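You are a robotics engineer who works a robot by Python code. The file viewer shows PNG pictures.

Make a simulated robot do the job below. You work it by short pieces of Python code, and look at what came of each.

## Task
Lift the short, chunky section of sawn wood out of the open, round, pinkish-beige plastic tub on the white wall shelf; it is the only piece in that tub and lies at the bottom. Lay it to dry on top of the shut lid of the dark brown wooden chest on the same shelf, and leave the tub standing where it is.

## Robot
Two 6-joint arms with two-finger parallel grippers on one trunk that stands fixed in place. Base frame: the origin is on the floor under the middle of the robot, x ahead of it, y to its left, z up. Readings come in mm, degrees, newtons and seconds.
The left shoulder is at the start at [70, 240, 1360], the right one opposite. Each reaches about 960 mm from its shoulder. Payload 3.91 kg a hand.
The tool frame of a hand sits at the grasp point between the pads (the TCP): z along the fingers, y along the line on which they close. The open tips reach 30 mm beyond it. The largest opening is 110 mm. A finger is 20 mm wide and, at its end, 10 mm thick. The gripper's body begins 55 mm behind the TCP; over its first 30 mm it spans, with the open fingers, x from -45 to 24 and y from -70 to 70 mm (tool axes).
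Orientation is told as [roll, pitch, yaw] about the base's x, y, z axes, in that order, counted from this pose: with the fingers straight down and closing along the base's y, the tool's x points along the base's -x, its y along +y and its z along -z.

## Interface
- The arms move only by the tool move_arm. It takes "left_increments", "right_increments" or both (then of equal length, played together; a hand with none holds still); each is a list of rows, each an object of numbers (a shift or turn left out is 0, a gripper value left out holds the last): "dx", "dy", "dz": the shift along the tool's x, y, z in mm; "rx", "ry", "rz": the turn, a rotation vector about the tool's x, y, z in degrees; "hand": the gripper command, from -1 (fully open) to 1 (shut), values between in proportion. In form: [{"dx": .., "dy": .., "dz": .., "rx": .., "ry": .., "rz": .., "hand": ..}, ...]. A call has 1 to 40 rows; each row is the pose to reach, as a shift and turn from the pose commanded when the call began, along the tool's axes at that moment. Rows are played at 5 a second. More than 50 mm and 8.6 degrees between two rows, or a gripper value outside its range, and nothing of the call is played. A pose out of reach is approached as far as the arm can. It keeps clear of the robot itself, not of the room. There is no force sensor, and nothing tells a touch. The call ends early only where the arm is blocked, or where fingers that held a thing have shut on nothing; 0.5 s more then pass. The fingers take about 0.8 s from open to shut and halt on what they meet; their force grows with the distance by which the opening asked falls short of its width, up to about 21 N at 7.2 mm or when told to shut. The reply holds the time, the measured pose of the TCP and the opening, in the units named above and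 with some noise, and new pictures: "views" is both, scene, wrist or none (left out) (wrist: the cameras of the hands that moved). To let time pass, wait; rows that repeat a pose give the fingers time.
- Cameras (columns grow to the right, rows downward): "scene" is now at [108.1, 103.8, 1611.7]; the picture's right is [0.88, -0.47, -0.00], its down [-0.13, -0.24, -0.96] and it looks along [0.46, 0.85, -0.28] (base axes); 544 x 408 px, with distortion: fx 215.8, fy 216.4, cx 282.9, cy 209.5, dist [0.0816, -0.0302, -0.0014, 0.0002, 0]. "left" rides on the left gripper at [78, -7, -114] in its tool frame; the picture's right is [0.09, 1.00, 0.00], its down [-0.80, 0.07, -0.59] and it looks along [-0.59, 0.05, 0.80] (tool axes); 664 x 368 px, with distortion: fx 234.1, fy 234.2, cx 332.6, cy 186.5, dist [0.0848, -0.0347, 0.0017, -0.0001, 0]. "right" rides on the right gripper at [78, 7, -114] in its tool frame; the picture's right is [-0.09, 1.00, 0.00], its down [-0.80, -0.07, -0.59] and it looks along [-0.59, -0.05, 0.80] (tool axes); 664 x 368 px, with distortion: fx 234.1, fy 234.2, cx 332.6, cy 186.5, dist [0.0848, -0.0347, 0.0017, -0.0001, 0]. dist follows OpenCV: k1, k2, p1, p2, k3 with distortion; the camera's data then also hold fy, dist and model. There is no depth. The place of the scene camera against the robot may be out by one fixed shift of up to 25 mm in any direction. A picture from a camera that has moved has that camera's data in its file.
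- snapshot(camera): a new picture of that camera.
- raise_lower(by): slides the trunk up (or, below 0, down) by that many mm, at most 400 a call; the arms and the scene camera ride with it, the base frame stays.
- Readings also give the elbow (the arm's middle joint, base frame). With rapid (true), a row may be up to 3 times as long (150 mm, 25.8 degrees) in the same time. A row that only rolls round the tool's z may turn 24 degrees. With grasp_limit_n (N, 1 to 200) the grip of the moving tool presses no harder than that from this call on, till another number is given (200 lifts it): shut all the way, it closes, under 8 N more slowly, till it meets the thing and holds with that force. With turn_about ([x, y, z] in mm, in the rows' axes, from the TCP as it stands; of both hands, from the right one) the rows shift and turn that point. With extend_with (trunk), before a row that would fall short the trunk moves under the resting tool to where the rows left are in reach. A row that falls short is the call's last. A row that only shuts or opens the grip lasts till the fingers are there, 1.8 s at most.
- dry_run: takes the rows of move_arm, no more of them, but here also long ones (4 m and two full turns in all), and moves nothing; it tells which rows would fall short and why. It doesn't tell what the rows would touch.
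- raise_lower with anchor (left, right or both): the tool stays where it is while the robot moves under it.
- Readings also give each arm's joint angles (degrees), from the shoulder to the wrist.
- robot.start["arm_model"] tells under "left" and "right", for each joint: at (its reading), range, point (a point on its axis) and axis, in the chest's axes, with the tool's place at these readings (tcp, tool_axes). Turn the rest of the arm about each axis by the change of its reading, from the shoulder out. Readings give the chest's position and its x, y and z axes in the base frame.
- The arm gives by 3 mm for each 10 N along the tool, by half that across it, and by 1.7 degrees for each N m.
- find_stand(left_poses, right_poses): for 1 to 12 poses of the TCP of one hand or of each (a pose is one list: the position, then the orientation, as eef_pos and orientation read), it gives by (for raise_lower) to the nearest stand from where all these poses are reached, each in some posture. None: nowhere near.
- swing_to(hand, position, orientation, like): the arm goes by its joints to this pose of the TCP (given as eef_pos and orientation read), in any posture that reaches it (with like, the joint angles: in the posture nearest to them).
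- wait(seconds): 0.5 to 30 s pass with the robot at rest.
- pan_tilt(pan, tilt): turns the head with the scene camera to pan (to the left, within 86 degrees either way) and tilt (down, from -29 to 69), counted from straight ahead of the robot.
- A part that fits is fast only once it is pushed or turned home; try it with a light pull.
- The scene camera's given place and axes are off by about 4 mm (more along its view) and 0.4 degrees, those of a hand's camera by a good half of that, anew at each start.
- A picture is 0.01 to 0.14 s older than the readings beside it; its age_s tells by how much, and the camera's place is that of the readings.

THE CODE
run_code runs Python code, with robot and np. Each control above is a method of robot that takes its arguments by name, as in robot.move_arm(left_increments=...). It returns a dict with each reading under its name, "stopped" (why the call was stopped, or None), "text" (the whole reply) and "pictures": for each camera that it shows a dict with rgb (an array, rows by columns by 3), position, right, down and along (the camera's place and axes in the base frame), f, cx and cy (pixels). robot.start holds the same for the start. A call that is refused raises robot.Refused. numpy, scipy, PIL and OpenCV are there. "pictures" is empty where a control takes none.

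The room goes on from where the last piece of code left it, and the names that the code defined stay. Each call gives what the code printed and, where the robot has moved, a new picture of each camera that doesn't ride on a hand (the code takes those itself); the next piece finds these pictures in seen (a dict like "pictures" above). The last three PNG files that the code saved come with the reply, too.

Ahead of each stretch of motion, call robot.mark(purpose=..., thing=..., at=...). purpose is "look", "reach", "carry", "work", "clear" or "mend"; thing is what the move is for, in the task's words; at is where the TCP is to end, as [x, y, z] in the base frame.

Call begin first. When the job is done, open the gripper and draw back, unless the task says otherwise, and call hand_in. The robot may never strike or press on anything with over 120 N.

Request:
begin()

```text
The code runs in /workdir/runs/start0.
t: 0.0
left_eef_pos: [322.1, 471.7, 1560.4]
left_orientation: [0.0, 0.1, 0.0]
left_width: 110.0
left_joint angles: [21.7, 139.4, 0.0, 101.9, 141.7, -102.5, 7.9]
left_elbow: [-26.0, 507.6, 1657.7]
right_eef_pos: [354.0, -530.9, 1439.0]
right_orientation: [0.0, 0.0, 0.0]
right_width: 109.9
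right_joint angles: [24.6, 113.9, 0.0, 108.2, 120.0, -106.3, 17.3]
right_elbow: [18.7, -612.2, 1520.8]
trunk travel left (down, up): [-855.0, 85.0]
chest position: [2.0, 0.3, 1360.4]
chest axes: [[1.0, 0.0, -0.0011], [0.0, 1.0, 0.0003], [0.0011, -0.0003, 1.0]]
head pan, tilt: [61.6, 16.0]
at 0 s; pictures: scene
```

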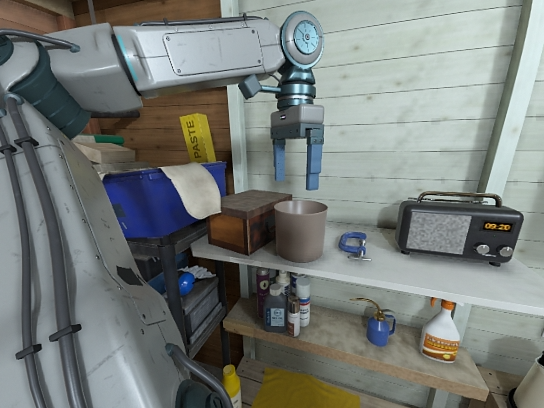

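```python
import cv2, json
from PIL import Image
print(robot.start.keys())
print(robot.start['arm_model'])
def save(p,name,scale=2,crop=None):
    im=p['rgb']
    if crop: im=im[crop[1]:crop[3],crop[0]:crop[2]]
    Image.fromarray(cv2.resize(np.ascontiguousarray(im),None,fx=scale,fy=scale,interpolation=cv2.INTER_CUBIC)).save(name)
s0=robot.snapshot(camera='scene')
l0=robot.snapshot(camera='left')
print(s0['text']); print(l0['text'])
S0=s0['pictures']['scene']; L0=l0['pictures']['left']
print({k:v for k,v in S0.items() if k!='rgb'})
print({k:v for k,v in L0.items() if k!='rgb'})
save(S0,'s0.png',2); save(L0,'l0.png',2); save(S0,'s0c.png',5,(180,150,400,300))
```

```text
dict_keys(['stopped', 'text', 't', 'left_eef_pos', 'left_orientation', 'left_width', 'left_joint angles', 'left_elbow', 'right_eef_pos', 'right_orientation', 'right_width', 'right_joint angles', 'right_elbow', 'trunk travel left (down, up)', 'chest position', 'chest axes', 'head pan, tilt', 'pictures', 'arm_model'])
{'left': {'at': [21.68, 139.38, 0.0, 101.86, 141.71, -102.51, 7.89], 'range': [[-66.0, 170.0], [-23.0, 147.0], [0.0, 0.0], [2.0, 144.0], [-164.0, 164.0], [-115.0, 115.0], [-172.0, 172.0]], 'point': [[68.5, 166.3, 0.7], [68.5, 240.5, 0.7], [33.9, 320.6, 87.4], [-28.2, 507.5, 297.1], [81.5, 504.8, 337.5], [318.2, 472.1, 390.7], [318.3, 472.0, 335.7]], 'axis': [[0.0, -1.0, 0.0003], [0.9289, 0.0001, 0.3704], [0.0, 0.0, 0.0], [0.2411, 0.7589, -0.605], [-0.9668, 0.1338, -0.2176], [-0.1371, -0.9906, 0.0003], [-0.001, 0.0004, 1.0]], 'slides': [False, False, False, False, False, False, False], 'tcp': [318.4, 472.0, 200.7], 'tool_axes': [[-1.0, -0.0001, -0.001], [-0.0001, 1.0, -0.0004], [0.001, -0.0004, -1.0]]}, 'right': {'at': [24.63, 113.87, 0.0, 108.22, 119.97, -106.3, 17.33], 'range': [[-66.0, 170.0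], [-23.0, 147.0], [0.0, 0.0], [2.0, 144.0], [-164.0, 164.0], [-115.0, 115.0], [-172.0, 172.0]], 'point': [[68.5, -165.3, 0.8], [68.5, -239.5, 0.8], [47.7, -352.0, 46.1], [17.4, -614.4, 160.1], [125.3, -598.8, 202.2], [349.5, -528.8, 271.1], [349.6, -528.8, 216.1]], 'axis': [[0.0, -1.0, 0.0003], [-0.9085, -0.0001, -0.4178], [0.0, 0.0, 0.0], [-0.3821, 0.405, 0.8307], [0.9158, 0.2861, 0.2818], [0.2979, -0.9546, 0.001], [0.0014, -0.0006, -1.0]], 'slides': [False, False, False, False, False, False, False], 'tcp': [349.8, -528.9, 81.1], 'tool_axes': [[-1.0, -0.0001, -0.0014], [-0.0001, 1.0, -0.0006], [0.0014, -0.0006, -1.0]]}}
taken
taken
{'position': array([ 108.1,  103.8, 1611.7]), 'right': array([ 0.88  , -0.4749, -0.0011]), 'down': array([-0.1319, -0.2421, -0.9613]), 'along': array([ 0.4562,  0.8461, -0.2757]), 'f': 215.8, 'cx': 282.9, 'cy': 209.5, 'fy': 216.4, 'dist': array([ 0.0816, -0.0302, -0.0014,  0.0002,  0.    ]), 'model': 'radial', 'age_s': 0.051}
{'position': array([ 245. ,  465.3, 1674.1]), 'right': array([-0.0889,  0.996 ,  0.002 ]), 'down': array([0.8022, 0.0705, 0.593 ]), 'along': array([ 0.5904,  0.0543, -0.8053]), 'f': 234.1, 'cx': 332.6, 'cy': 186.5, 'fy': 234.2, 'dist': array([ 0.0848, -0.0347,  0.0017, -0.0001,  0.    ]), 'model': 'radial', 'age_s': 0.018}
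at 0 s; pictures: s0.png, l0.png, s0c.png
```

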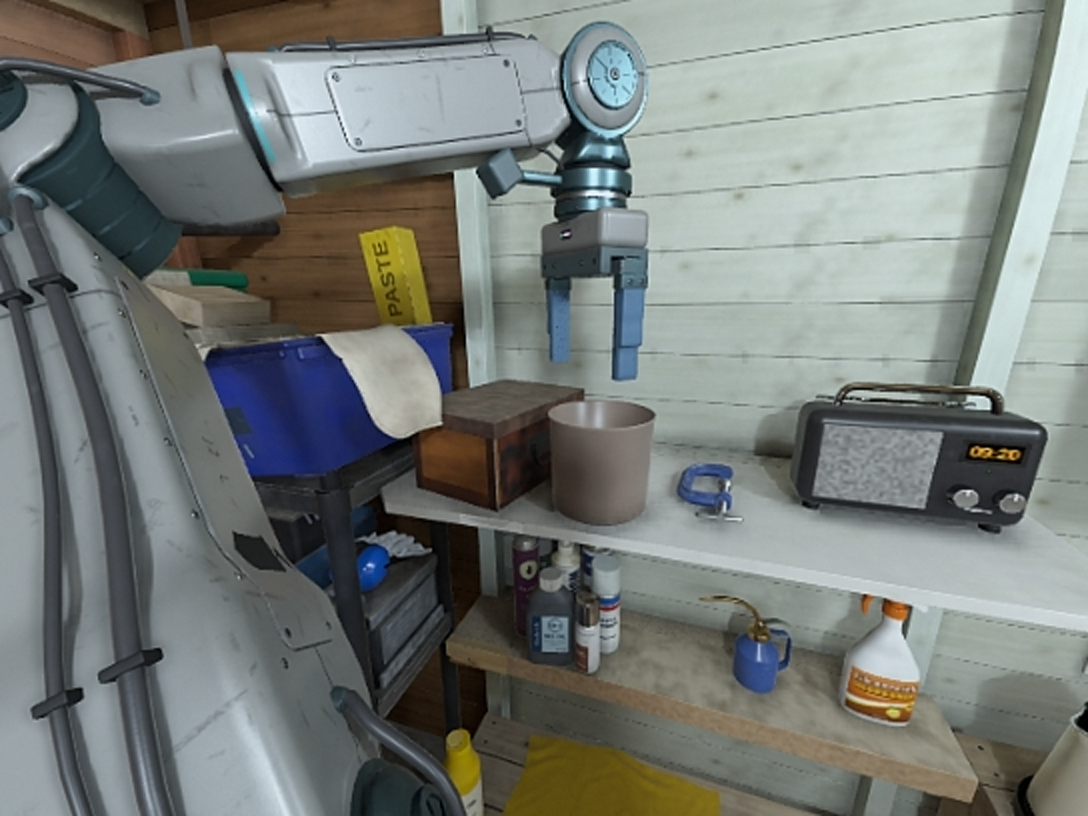

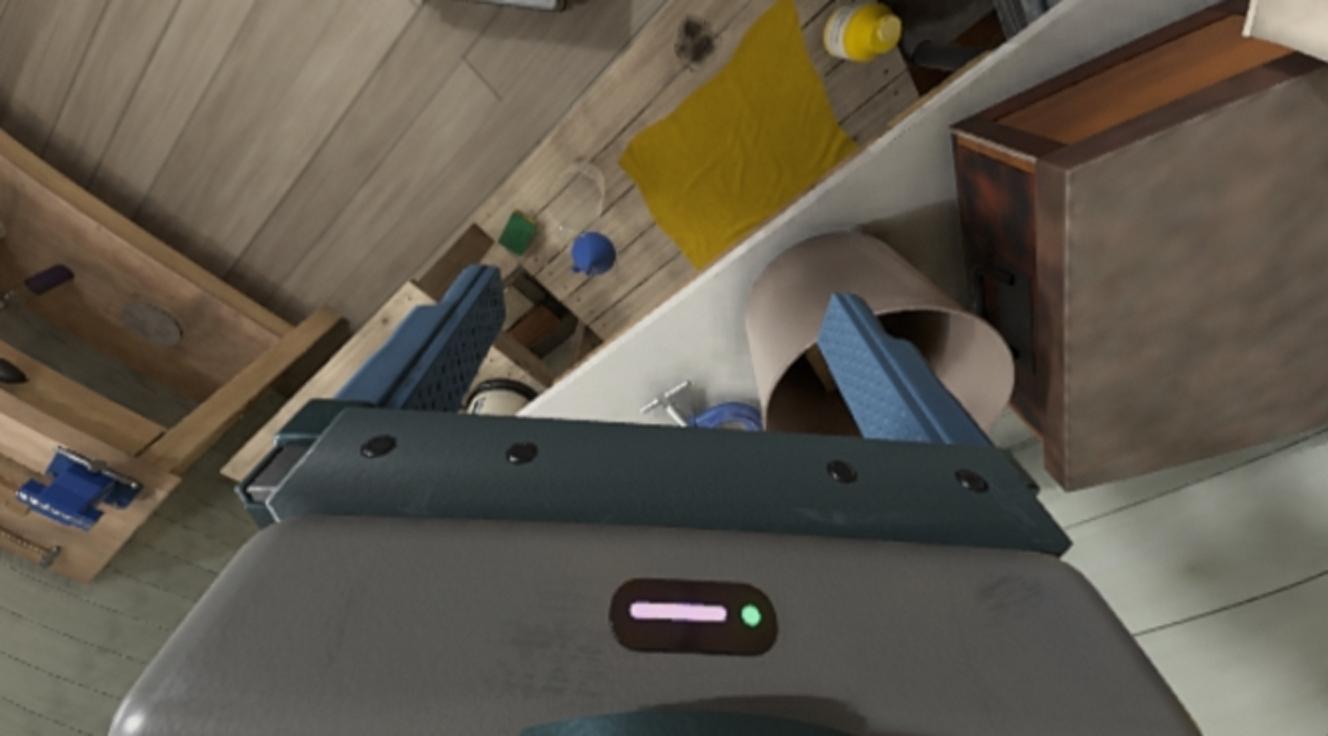

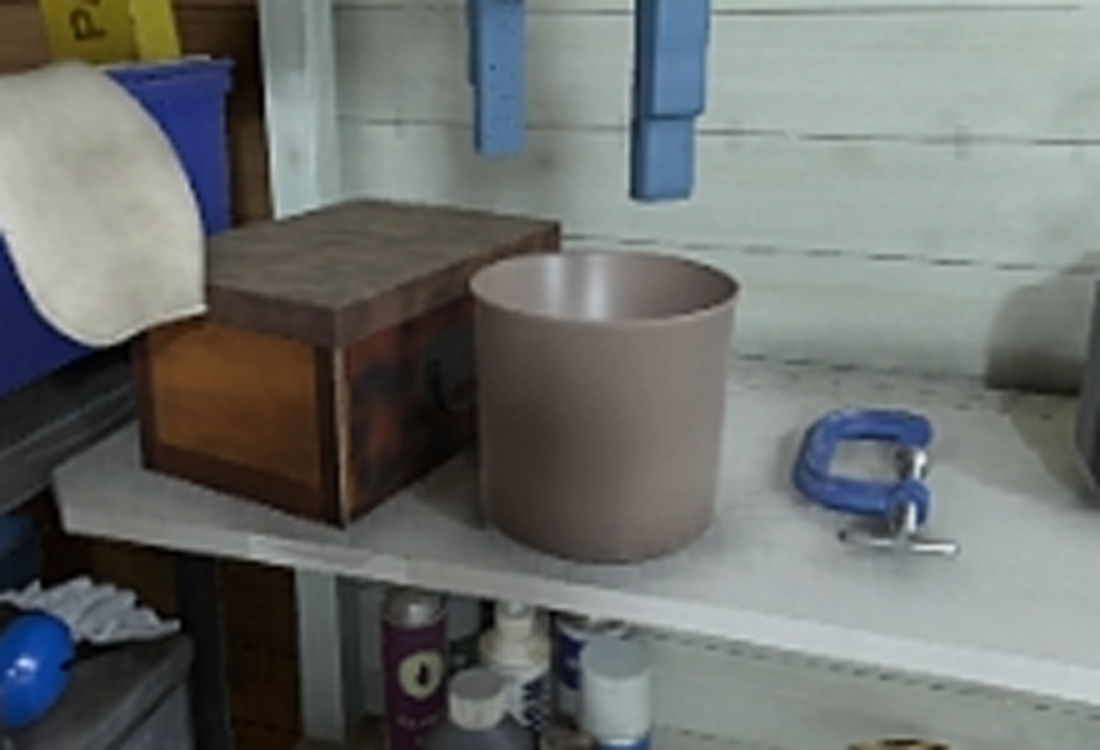

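```python
from scipy.spatial.transform import Rotation as Rot
from scipy.optimize import least_squares
def K(p): return np.array([[p['f'],0,p['cx']],[0,p['fy'],p['cy']],[0,0,1.]])
def Rc(p): return np.array([p['right'],p['down'],p['along']],float)
def ray(p,uv):
    n=cv2.undistortPointsIter(np.array([[uv]],float),K(p),np.array(p['dist'],float),None,None,(3,50,1e-9))[0,0]
    d=Rc(p).T@np.array([n[0],n[1],1]); return d/np.linalg.norm(d)
def proj(p,X,off=0):
    X=np.atleast_2d(np.array(X,float)); c=(X-(np.array(p['position'])+off))@Rc(p).T
    return cv2.projectPoints(c,np.zeros(3),np.zeros(3),K(p),np.array(p['dist'],float))[0][:,0]
def tri(obs):
    A=np.zeros((3,3));b=np.zeros(3)
    for o in obs:
        p,uv=o[:2]; off=o[2] if len(o)>2 else 0
        d=ray(p,uv);M=np.eye(3)-np.outer(d,d);A+=M;b+=M@(p['position']+off)
    X=np.linalg.solve(A,b)
    return X,[np.round(proj(o[0],X,o[2] if len(o)>2 else 0)[0]-o[1],1) for o in obs]
def onz(p,uv,z,off=0):
    d=ray(p,uv);o=p['position']+off;return o+d*(z-o[2])/d[2]
R0=np.diag([-1.,1,-1])
def Rtool(o): return Rot.from_euler('xyz',o,degrees=True).as_matrix()@R0
def grid(p,name,crop,scale,step=10,pts=None,gain=1.0,gamma=1.0):
    im=p['rgb'][crop[1]:crop[3],crop[0]:crop[2]].astype(float)/255
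    im=(np.clip(im*gain,0,1)**gamma*255).astype(np.uint8)
    im=cv2.resize(np.ascontiguousarray(im),None,fx=scale,fy=scale,interpolation=cv2.INTER_CUBIC)
    for x in range((crop[0]//step+1)*step,crop[2],step):
        X=int((x-crop[0]+.5)*scale); cv2.line(im,(X,0),(X,8),(255,255,0),1); cv2.putText(im,str(x),(X-12,20),0,.35,(255,255,0),1)
        for y in range((crop[1]//step+1)*step,crop[3],step):
            Y=int((y-crop[1]+.5)*scale); cv2.circle(im,(X,Y),1,(255,255,0),-1)
    for y in range((crop[1]//step+1)*step,crop[3],step):
        Y=int((y-crop[1]+.5)*scale); cv2.putText(im,str(y),(0,Y+4),0,.35,(255,255,0),1)
    if pts is not None:
        for u,v in pts:
            if np.isfinite(u) and abs(u)<5000 and abs(v)<5000: cv2.circle(im,(int((u-crop[0]+.5)*scale),int((v-crop[1]+.5)*scale)),2,(255,0,0),-1)
    Image.fromarray(im).save(name)
st=robot.start
P=np.array(st['left_eef_pos']);R=Rtool(st['left_orientation'])
tips=np.array([P+R@np.array([x,y,30]) for x in(-10,10) for y in(-65,-55,55,65)])
print(proj(S0,tips))
grid(S0,'a.png',(190,160,340,275),8,pts=proj(S0,tips))
grid(L0,'b.png',(360,0,664,260),4,20,pts=proj(L0,tips),gamma=.7)
```

```text
[[313.17533287 195.42828313]
 [309.87213253 194.39038026]
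 [281.25577598 185.35154042]
 [279.19328415 184.6967687 ]
 [303.66030787 196.61732589]
 [300.49667544 195.5269445 ]
 [273.1874945  186.07589892]
 [271.22622503 185.39449218]]
at 0 s; pictures: a.png, b.png
```

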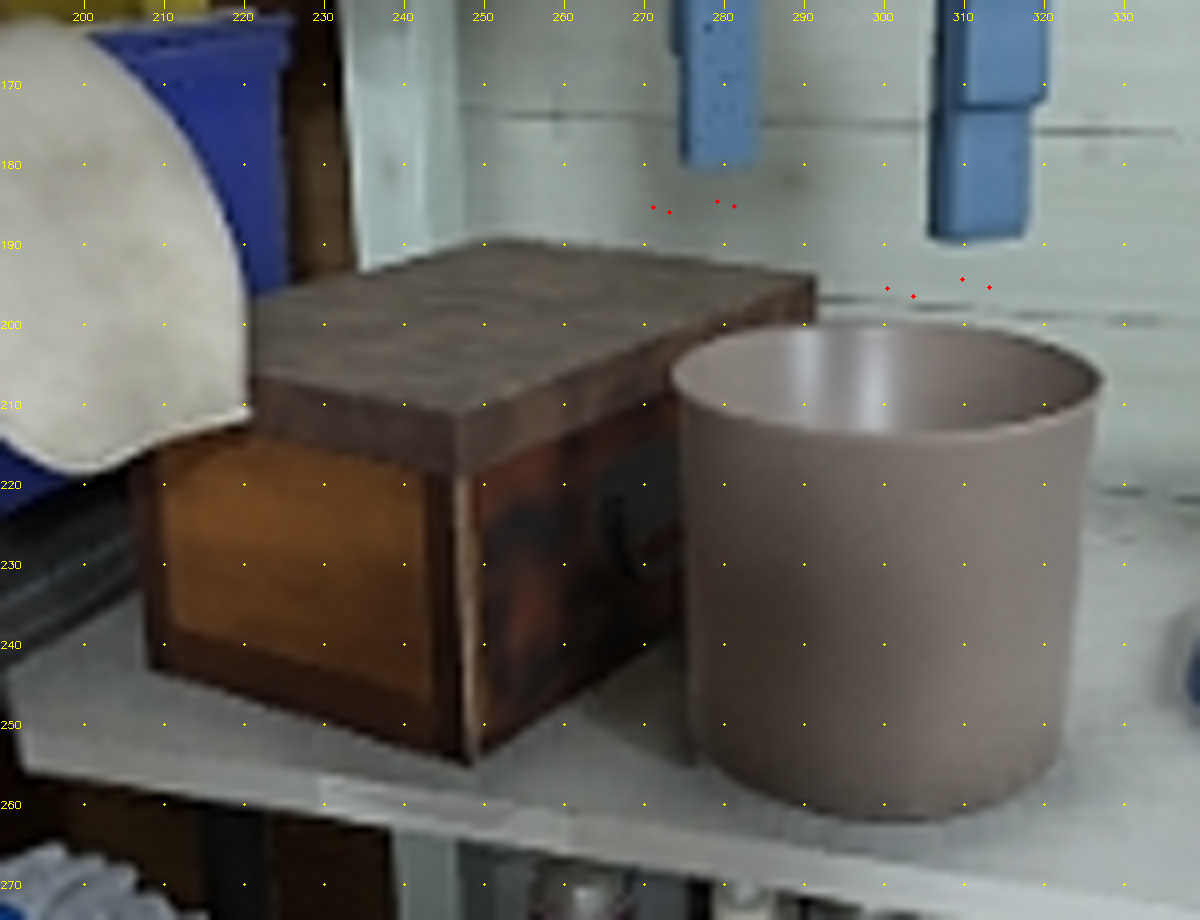

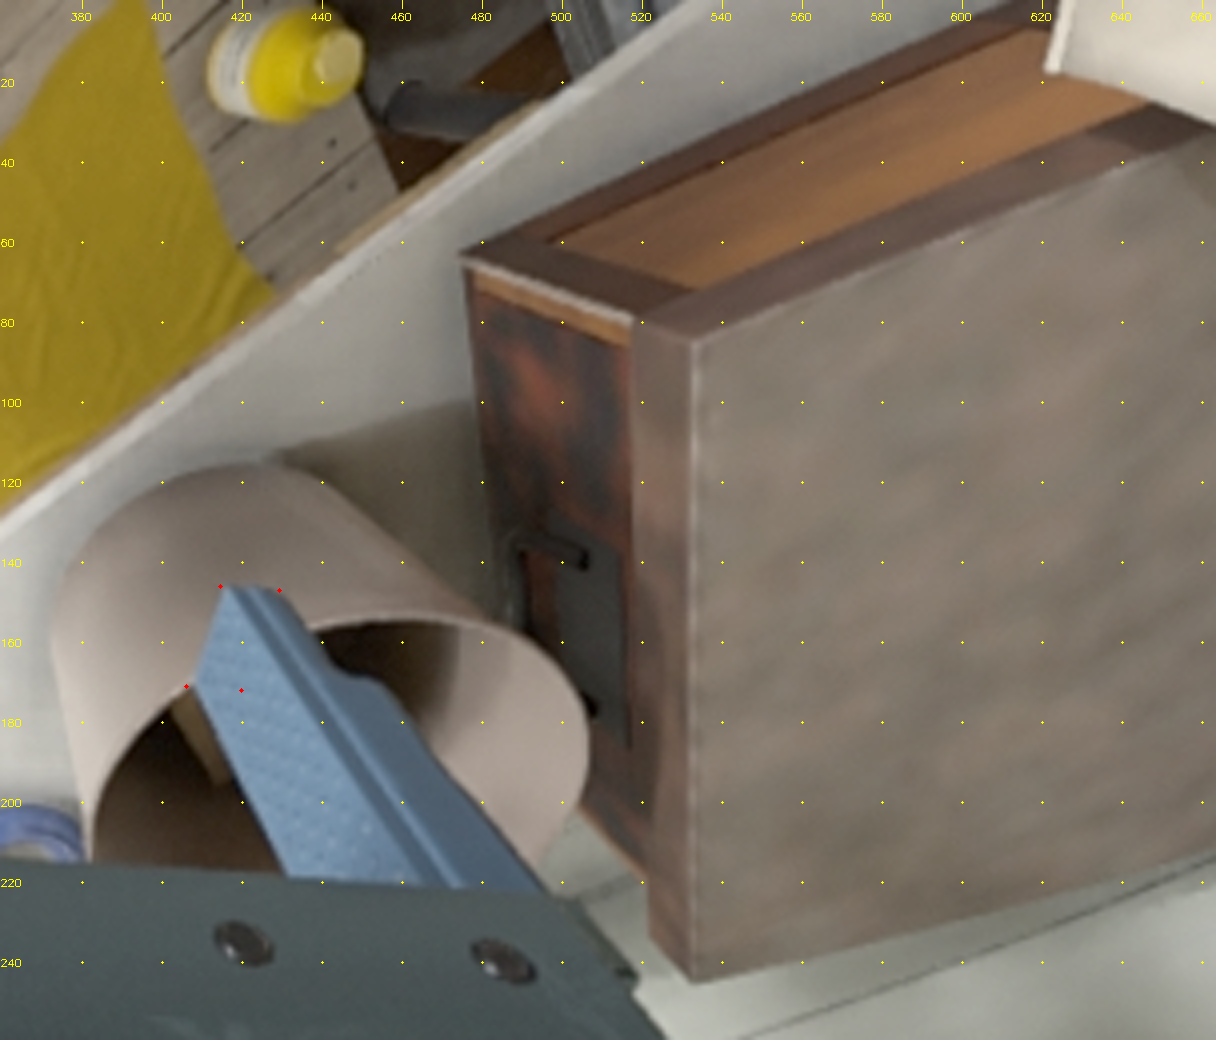

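```python
rimS=[(273.7,206),(280,201.6),(290,200),(300,199.7),(310,200.3),(320,202.6),(327.2,207),(320,211.8),(310,213.7),(300,214),(290,213.2),(280,210.8)]
rimL=[(382.5,212),(385,195),(392,183),(402,174),(440,156),(460,153),(480,155),(495,162),(504,174),(506.5,186),(503,202),(495,216)]
cor=[((246.8,211.3),(533.3,85)),((291.3,194),(533,244.5)),((248.5,255.3),(475,64)),((247.2,218.7),(517.5,79))]
def circ(c,r,n=720):
    a=np.linspace(0,2*np.pi,n);return np.c_[c[0]+r*np.cos(a),c[1]+r*np.sin(a),np.full(n,c[2])]
def cdist(p,pts,c,r,off=0):
    q=proj(p,circ(c,r),off); out=[]
    for u in pts:
        i=np.argmin(np.linalg.norm(q[:-1]-u,axis=1)); t=q[i+1]-q[i-1 if i else -2]; t/=np.linalg.norm(t); e=np.array(u)-q[i]
        out.append(t[0]*e[1]-t[1]*e[0])
    return out
def res(x):
    off=x[:3]; r=[]
    r+=list((proj(S0,P+R@[0,-59,30],off)[0]-(311.8,188.8))*2)
    r+=list((proj(S0,P+R@[0,59,30],off)[0]-(279.6,179.8))*2)
    for i,(a,b) in enumerate(cor):
        X=x[7+3*i:10+3*i]; r+=list(proj(S0,X,off)[0]-a)+list(proj(L0,X)[0]-b)
    r+=cdist(S0,rimS,x[3:6],x[6],off)+cdist(L0,rimL,x[3:6],x[6])
    r+=list(off/20)
    return np.array(r)
x0=np.r_[0,0,0,420,600,1450,70,np.concatenate([tri([(S0,a),(L0,b)])[0] for a,b in cor])]
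f=least_squares(res,x0); np.set_printoptions(precision=1,suppress=True)
print(f.x[:7]); print(f.x[7:].reshape(-1,3)); print(f.fun)
off=f.x[:3]
zl=f.x[9]; zs=f.x[15]
for uv in [(246.8,211.3),(291.3,194),(251,189.2)]: print(onz(S0,uv,zl,off))
print(onz(S0,(207.8,242.7),zs,off))
for uv in [(276,253),(285,259.5),(300,262.3),(315,259),(322.5,251)]: print(onz(S0,uv,zs,off))
for uv in [(372.5,155),(380,134),(400,119.5),(420,115),(440,120)]: print(onz(L0,uv,zs))
print(onz(L0,(414,196),zs+20))
```

```text
[  -2.4   11.6  -13.6  438.2  627.6 1434.1   77.2]
[[ 287.6  660.4 1430.8]
 [ 501.9  787.7 1433.1]
 [ 291.1  674.7 1291.1]
 [ 286.8  657.7 1410.5]]
[-0.  -0.3  0.3  0.2 -0.  -0.  -0.   0.  -0.4  0.1 -0.1  0.1 -0.1 -0.
 -0.   0.  -0.  -0.  -0.   0.  -0.3  0.2  0.2  0.1  0.2 -0.1  0.3 -0.1
  0.2  0.2  0.1 -0.2 -0.6  0.1  0.6 -0.1 -0.6 -0.1  0.5  0.7 -0.3 -0.7
 -0.4  0.9 -0.1  0.6 -0.7]
[ 287.6  660.3 1430.8]
[ 509.9  798.5 1430.8]
[ 411.1  961.5 1430.8]
[ 202.6  824.2 1291.1]
[ 369.   648.2 1291.1]
[ 374.   600.8 1291.1]
[ 403.3  567.4 1291.1]
[ 451.1  562.8 1291.1]
[ 501.2  592.1 1291.1]
[ 447.5  558.  1291.1]
[ 406.   563.  1291.1]
[ 378.1  590.5 1291.1]
[ 368.3  620.8 1291.1]
[ 374.1  655.9 1291.1]
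[ 520.2  651.3 1311.1]
at 0 s; pictures: none, as the robot has not moved
```

```python
def avg(cam,n=8):
    ps=[robot.snapshot(camera=cam)['pictures'][cam] for _ in range(n)]
    p=dict(ps[0]); p['rgb']=np.clip(np.mean([q['rgb'].astype(float) for q in ps],0)+.5,0,255).astype(np.uint8)
    for k in('position','right','down','along'): p[k]=np.mean([q[k] for q in ps],0)
    return p
S1=avg('scene');L1=avg('left');R1=avg('right',2)
box=np.array([P+R@np.array([x,y,z]) for x in(-45,24) for y in(-70,70) for z in(-55,-85)])
grid(S1,'a.png',(230,60,345,195),8,pts=proj(S1,box,off),gamma=.7)
grid(L1,'b.png',(370,130,520,230),8,10,gamma=.5)
grid(L1,'c.png',(0,0,664,368),2,50,pts=proj(L1,box),gamma=.7)
print(L1['position'],S1['position'])
```

```text
[ 245.   465.3 1674.1] [ 108.1  103.8 1611.7]
at 0 s; pictures: a.png, b.png, c.png
```

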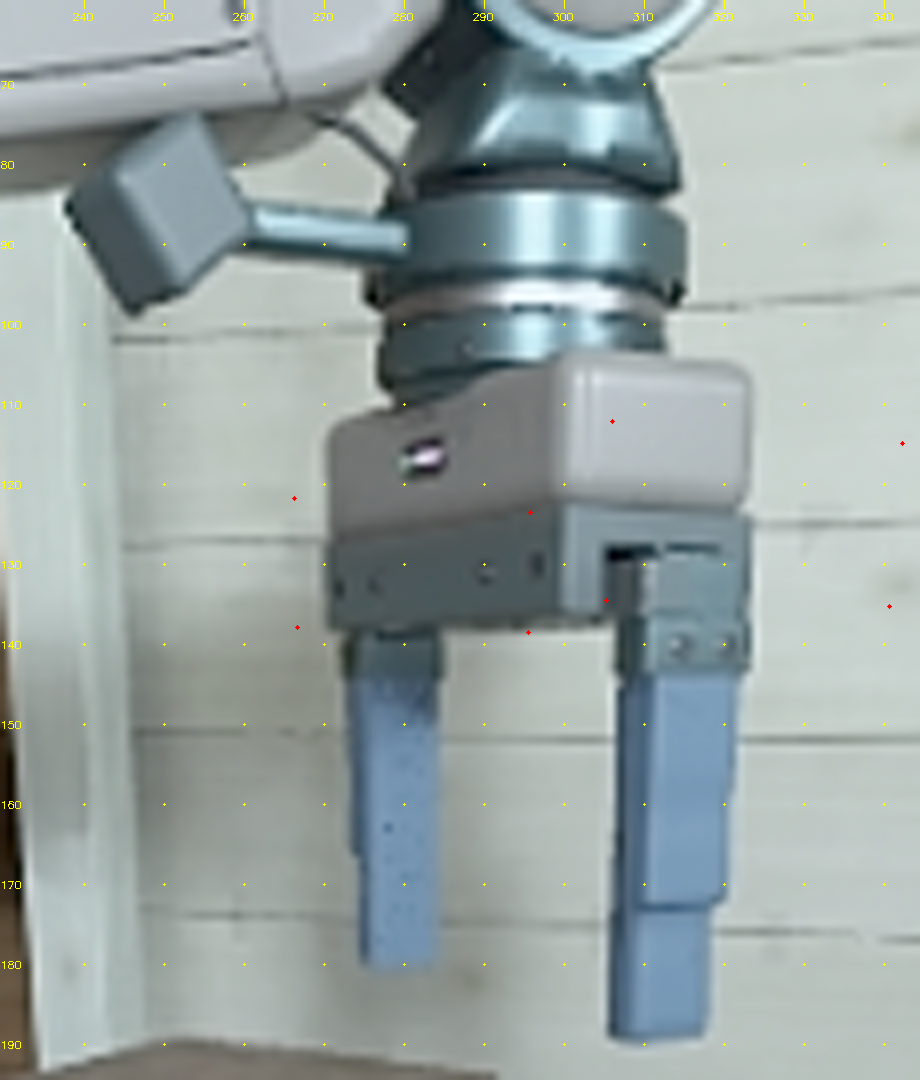

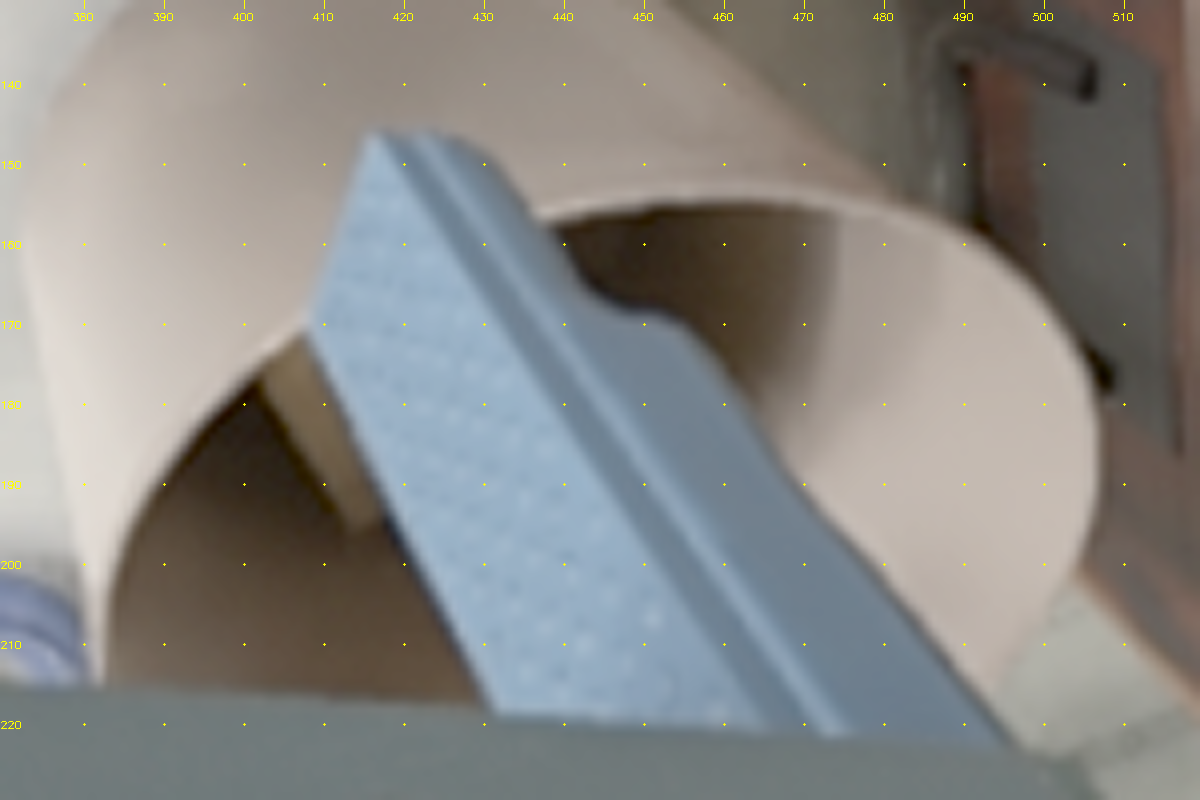

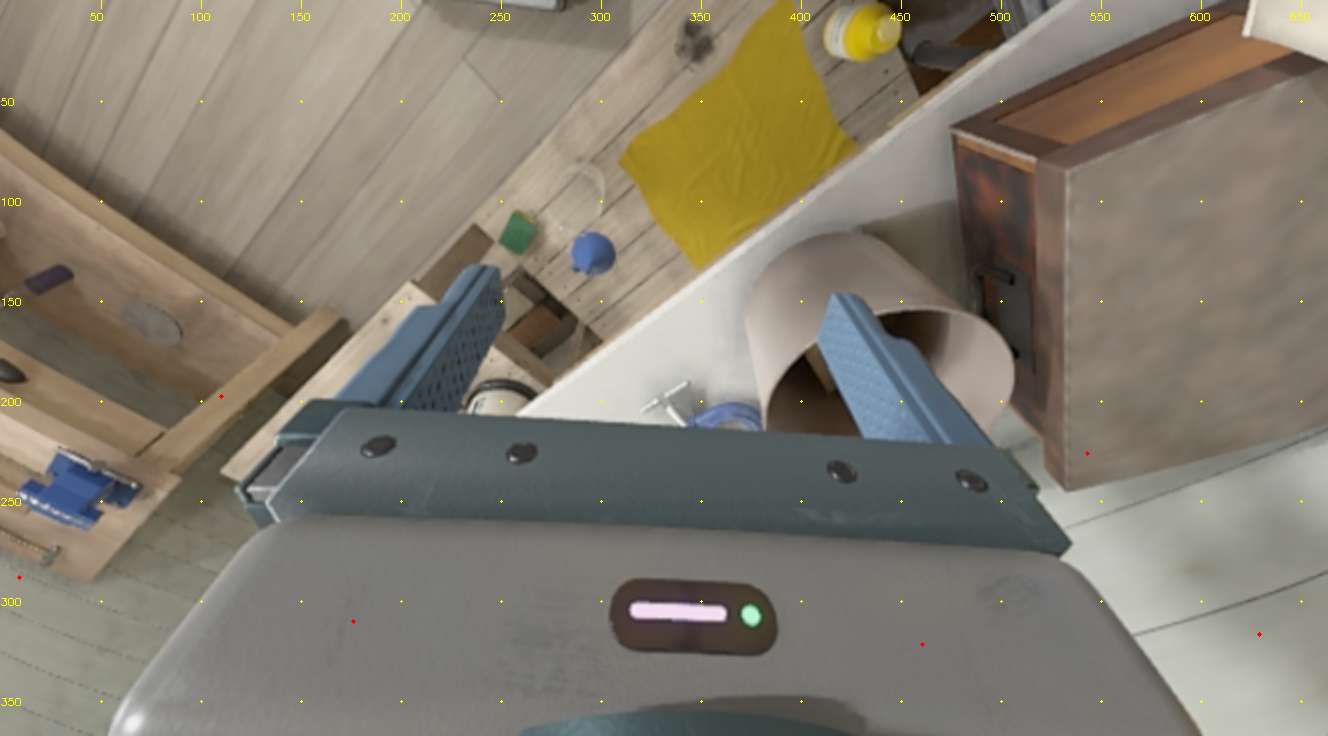

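```python
for z in (1320,1335,1350,1365):
    a=onz(L1,(402,177.5),z);b=onz(L1,(413,196),z);c=onz(L1,(417.5,194.5),z)
    print(z,a,b,c,np.degrees(np.arctan2(*(b-a)[[1,0]])),np.linalg.norm(b[:2]-[438,627.6]))
# gripper shape
def tool(X): return R.T@(X-P)
for a,b in [((299.3,137.5),(172,204)),((270.6,138),(502,225)),((299.5,122.5),(135,256)),((270.6,127),(535,273)),((282.3,116.5),(339,306))]:
    X,e=tri([(S1,a,off),(L1,b)]);print(tool(X),e)
def ony(p,uv,y,off=0):
    d=ray(p,uv);o=p['position']+off;return o+d*(y-o[1])/d[1]
for uv in [(246.5,99),(252,96.5),(260.5,89),(238,85.5),(254,73.5),(270,90.5)]:
    print(uv,[tool(ony(S1,uv,P[1]+y,off)) for y in(-20,-7,6)])
for uv in [(323.5,124),(323.5,107),(300,104)]: print(tool(ony(S1,uv,P[1]-55,off)))
for yaw in (0,30,60,-30,-60):
    print(yaw,robot.find_stand(left_poses=[[438,628,1500,0,0,yaw],[438,628,1335,0,0,yaw],[352,805,1475,0,0,yaw]])['text'])
```

```text
1320 [ 473.3  612.9 1320. ] [ 513.5  644.8 1320. ] [ 509.2  652.2 1320. ] 38.48278740326432 77.4880770881684
1335 [ 463.6  606.6 1335. ] [ 502.2  637.2 1335. ] [ 498.   644.3 1335. ] 38.48278740326433 64.88860269227887
1350 [ 454.   600.4 1350. ] [ 490.8  629.6 1350. ] [ 486.8  636.4 1350. ] 38.482787403264254 52.83156185567391
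1365 [ 444.3  594.1 1365. ] [ 479.4  622.  1365. ] [ 475.6  628.4 1365. ] 38.48278740326433 41.7891325236878
[ 22.6 -53.1 -52.7] [array([ 0.6, -0.8]), array([ 3., -4.])]
[ 21.8  57.2 -54.4] [array([-0.3,  0.1]), array([-1.1,  1.4])]
[ 22.5 -51.3 -73.7] [array([ 0.2, -0.4]), array([ 1.9, -2.2])]
[ 23.1  53.8 -74. ] [array([-0.3,  0.2]), array([-1.4,  2.1])]
[ 25.5  -0.3 -86.9] [array([ 0., -0.]), array([ 0.2, -0.4])]
(246.5, 99) [array([  95.4,  -20. , -103.4]), array([  90.7,   -7. , -105.9]), array([  86. ,    6. , -108.5])]
(252, 96.5) [array([  86.7,  -20. , -107.5]), array([  81.7,   -7. , -110.2]), array([  76.7,    6. , -112.9])]
(260.5, 89) [array([  72.8,  -20. , -118.6]), array([  67.3,   -7. , -121.7]), array([  61.7,    6. , -124.8])]
(238, 85.5) [array([ 106.9,  -20. , -118.9]), array([ 102.7,   -7. , -122.1]), array([  98.5,    6. , -125.2])]
(254, 73.5) [array([  82.2,  -20. , -136.7]), array([  77. ,   -7. , -140.5]), array([  71.8,    6. , -144.4])]
(270, 90.5) [array([  57.3,  -20. , -118.3]), array([  51.1,   -7. , -121.4]), array([  45. ,    6. , -124.6])]
[-20.5 -55.  -72.4]
[-18.6 -55.  -96.7]
[ 25.1 -55.  -97.6]
0 by: 0.0
30 by: 0.0
60 by: 0.0
-30 by: 0.0
-60 by: 0.0
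at 0 s; pictures: scene
```

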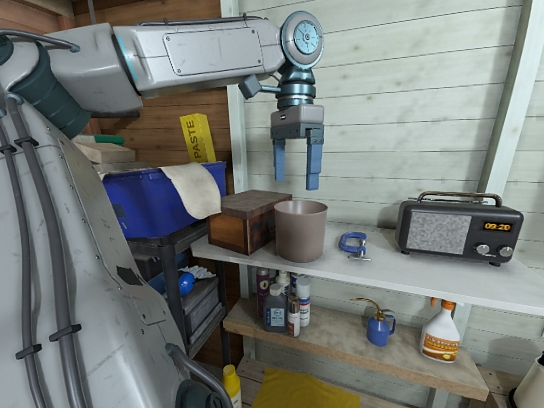

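```python
cmdP=np.array(st['left_eef_pos'],float); cmdR=Rtool([0,0,0]); cmdH=-1.0
def hand_of(w): return 1-2*w/110.
def row(Pn,Rn,h):
    d=cmdR.T@(np.array(Pn)-cmdP); r=Rot.from_matrix(cmdR.T@Rn).as_rotvec(degrees=True)
    return dict(dx=float(d[0]),dy=float(d[1]),dz=float(d[2]),rx=float(r[0]),ry=float(r[1]),rz=float(r[2]),hand=float(h))
def ease(n): 
    t=np.arange(1,n+1)/n; return t*t*(3-2*t)
def line(Pn,ori,n,h=None):
    Rn=Rtool(ori); rv=Rot.from_matrix(cmdR.T@Rn).as_rotvec(); h=cmdH if h is None else h
    return [(cmdP+s*(np.array(Pn,float)-cmdP),cmdR@Rot.from_rotvec(rv*s).as_matrix(),cmdH+s*(h-cmdH)) for s in ease(n)]
def play(poses,**kw):
    global cmdP,cmdR,cmdH
    r=robot.move_arm(left_increments=[row(*p) for p in poses],**kw)
    cmdP,cmdR,cmdH=np.array(poses[-1][0],float),poses[-1][1],poses[-1][2]
    print(r['text']); return r
def dry(poses): 
    r=robot.dry_run(left_increments=[row(*p) for p in poses]); print(r['text']); return r
tgt=[436,626,1505]
path=line(tgt,[0,0,38.5],8,hand_of(80))
d=dry(path); print({k:v for k,v in d.items() if k not in('text','pictures')})
dry(path+[(np.array([438,628,1335.]),Rtool([0,0,38.5]),0),(np.array([438,628,1505.]),Rtool([0,0,38.5]),0),(np.array([352,805,1470.]),Rtool([0,0,38.5]),0)])
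```

```text
every row is in reach
{'stopped': None, 'every row is in reach': ''}
every row is in reach
at 0 s; pictures: scene
```

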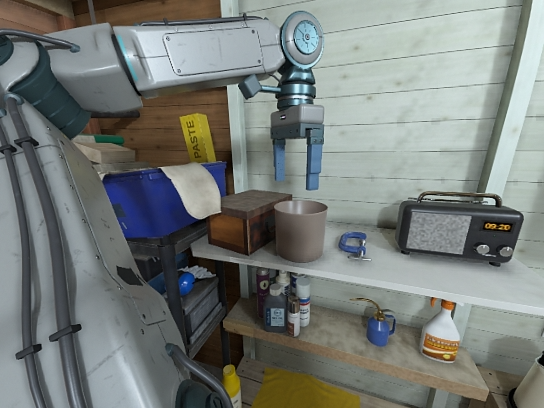

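```python
robot.mark(purpose='reach',thing='short, chunky section of sawn wood in the tub',at=tgt)
r1=play(path)
L2=avg('left');S2=avg('scene')
rim=circ(f.x[3:6],f.x[6],60)
grid(L2,'a.png',(0,0,664,368),2,50,pts=proj(L2,rim),gamma=.7)
grid(L2,'b.png',(230,0,450,200),5,10,gamma=.55)
grid(S2,'c.png',(240,110,350,270),7,10,gamma=.8)
```

```text
t: 2.2
left_eef_pos: [435.5, 626.8, 1503.5]
left_orientation: [0.0, -0.2, 38.4]
left_width: 81.0
left_joint angles: [0.7, 130.6, 0.0, 77.3, 129.8, -98.6, 28.7]
left_elbow: [88.0, 551.2, 1627.6]
right_eef_pos: [353.3, -529.8, 1439.8]
right_orientation: [0.0, 0.1, 0.0]
right_width: 109.9
right_joint angles: [24.8, 113.7, 0.0, 108.3, 120.0, -106.5, 17.5]
right_elbow: [18.1, -614.8, 1520.1]
left joints allow a turn about the tool's z of: [200.0, -140.0]
trunk travel left (down, up): [-855.0, 85.0]
chest position: [2.2, 0.7, 1360.4]
chest axes: [[1.0, 0.0, -0.0012], [0.0, 1.0, 0.0001], [0.0012, -0.0001, 1.0]]
head pan, tilt: [61.6, 16.0]
at 2 s; pictures: scene, a.png, b.png, c.png
```

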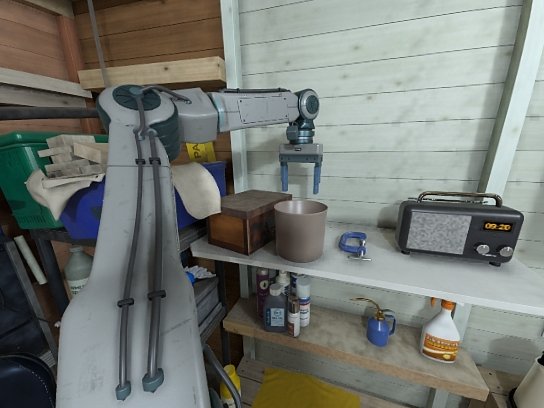

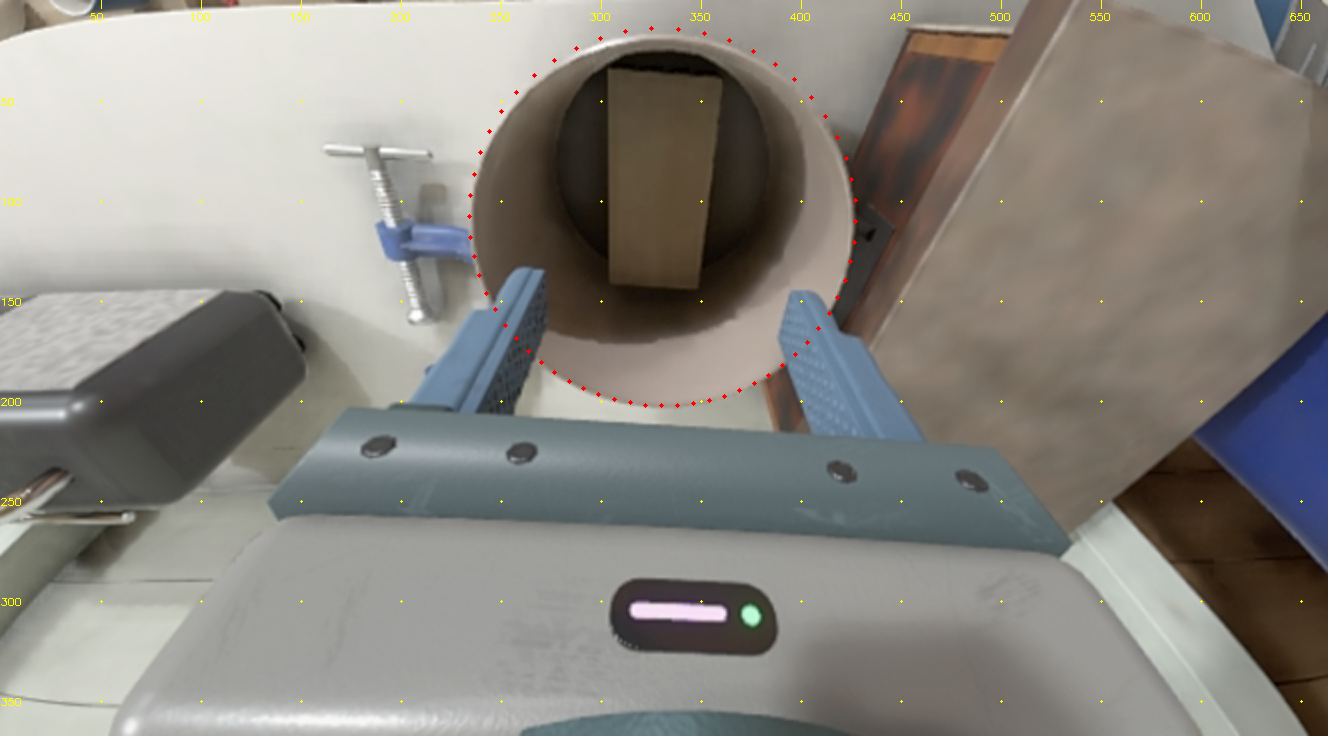

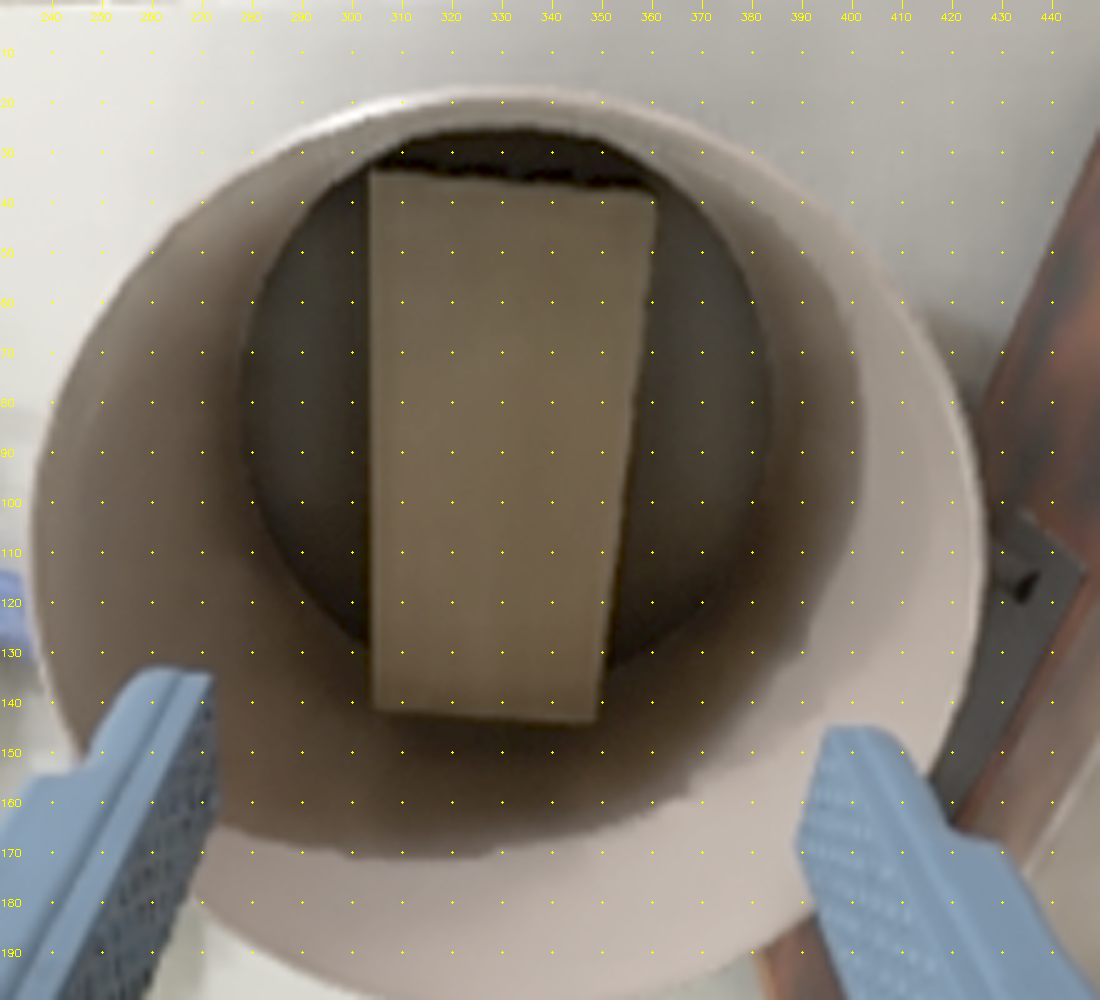

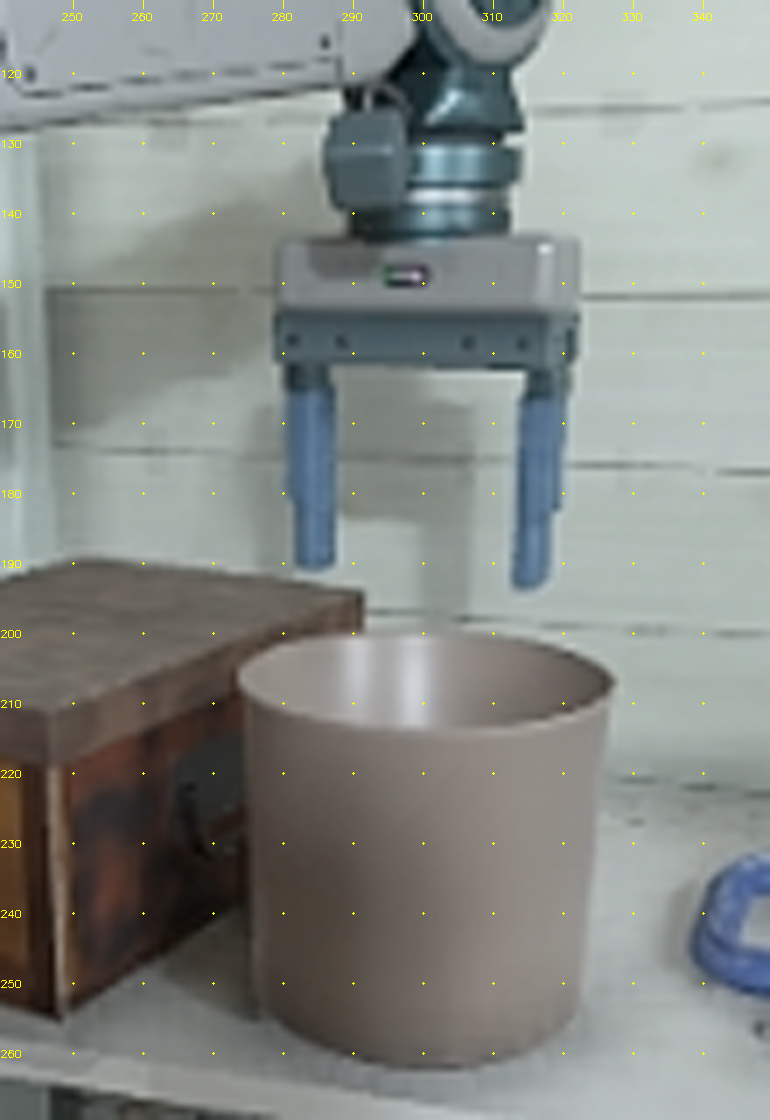

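```python
X,e=tri([(L1,(413,196.3)),(L2,(304.3,141.5))]);print(X,e)
wc=[(303.7,33.8),(361,38.5),(348.7,144),(304.3,141.5)]
for z in (X[2]-8,X[2],X[2]+8):
    W=np.array([onz(L2,u,z) for u in wc]);print(z,W.mean(0),[round(np.linalg.norm(W[i]-W[(i+1)%4]),1) for i in range(4)],
      [round(np.degrees(np.arctan2(*(W[j]-W[i])[[1,0]])),1) for i,j in((0,3),(1,2),(0,1),(3,2))])
rimL2=[(330,16.8),(300,21),(270,37.5),(250,58.5),(239,82),(235.5,105),(238,132),(360,20),(390,34.5),(410,54),(422,78),(427,110),(423,139),(330,203),(290,195),(370,194.5)]
botL2=[(333,25),(300,34.5),(284,54),(277.5,80),(284,108),(300,127),(365,126),(380,103),(384,80),(378,54),(360,33.5)]
def res2(x): return np.array(cdist(L0,rimL,x[:3],x[3])+cdist(L2,rimL2,x[:3],x[3])+cdist(S0,rimS,x[:3],x[3],off))
g=least_squares(res2,f.x[3:7]);print(g.x,g.fun)
for zb in(1291,1295,1300):
    gb=least_squares(lambda x:np.array(cdist(L2,botL2,[x[0],x[1],zb],x[2])),[438,628,65]);print(zb,gb.x,np.abs(gb.fun).max())
print(tri([(L1,(475,64)),(L2,(454,14.5)),(S0,(248.5,255.3),off)]))
print(tri([(L1,(506,176.5)),(L2,(434,117))]))
P2=np.array(r1['left_eef_pos']);R2=Rtool(r1['left_orientation'])
print(proj(S2,[P2+R2@[0,45,30],P2+R2@[0,-45,30]],off))
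print(L2['position'])
W=np.array([onz(L2,u,X[2]) for u in wc]);print(W)
pts=np.concatenate([np.linspace(W[i],W[(i+1)%4],12) for i in range(4)])
grid(L1,'a.png',(370,130,520,230),8,10,gamma=.5,pts=np.r_[proj(L1,pts),proj(L1,circ(g.x[:3],g.x[3],60))])
grid(L2,'b.png',(380,0,664,290),4,20,gamma=.7)
```

```text
[ 507.5  641.3 1328.3] [array([ 0.3, -0.2]), array([-0.5,  0. ])]
1320.3079100631842 [ 443.5  628.3 1320.3] [np.float64(60.7), np.float64(122.3), np.float64(61.8), np.float64(122.7)] [np.float64(39.3), np.float64(39.8), np.float64(129.6), np.float64(130.0)]
1328.3079100631842 [ 441.7  626.9 1328.3] [np.float64(59.1), np.float64(119.0), np.float64(60.2), np.float64(119.4)] [np.float64(39.3), np.float64(39.8), np.float64(129.6), np.float64(130.0)]
1336.3079100631842 [ 440.   625.4 1336.3] [np.float64(57.4), np.float64(115.7), np.float64(58.5), np.float64(116.1)] [np.float64(39.3), np.float64(39.8), np.float64(129.6), np.float64(130.0)]
[ 438.9  628.6 1433.3   77.5] [-0.3  0.5  0.9  0.2 -0.5 -0.   0.4  0.5 -0.6 -1.  -0.7  0.6 -1.1 -0.3
 -0.5  0.2  0.1 -0.3  0.1  0.1  0.7  1.   0.1 -0.5  0.4 -0.   1.1 -0.7
 -0.3  0.4  0.3  0.3  0.3  0.   0.2 -0.3  0.   0.  -0.1 -0.4]
1291 [441.6 629.5  69.3] 0.7315286679837335
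1295 [440.8 628.8  68.5] 0.7315286744212615
1300 [439.9 628.   67.4] 0.7315286750708699
(array([ 291.8,  675.6, 1289.9]), [array([0. , 0.5]), array([ 0.7, -0.6]), array([0.1, 0.2])])
(array([ 374. ,  665.4, 1457.3]), [array([-0., -0.]), array([ 0., -0.])])
[[285.  191.6]
 [314.9 194.1]]
[ 378.7  573.2 1618.9]
[[ 414.6  566.2 1328.3]
 [ 377.   611.6 1328.3]
 [ 468.3  687.9 1328.3]
 [ 507.   641.8 1328.3]]
at 2 s; pictures: a.png, b.png
```

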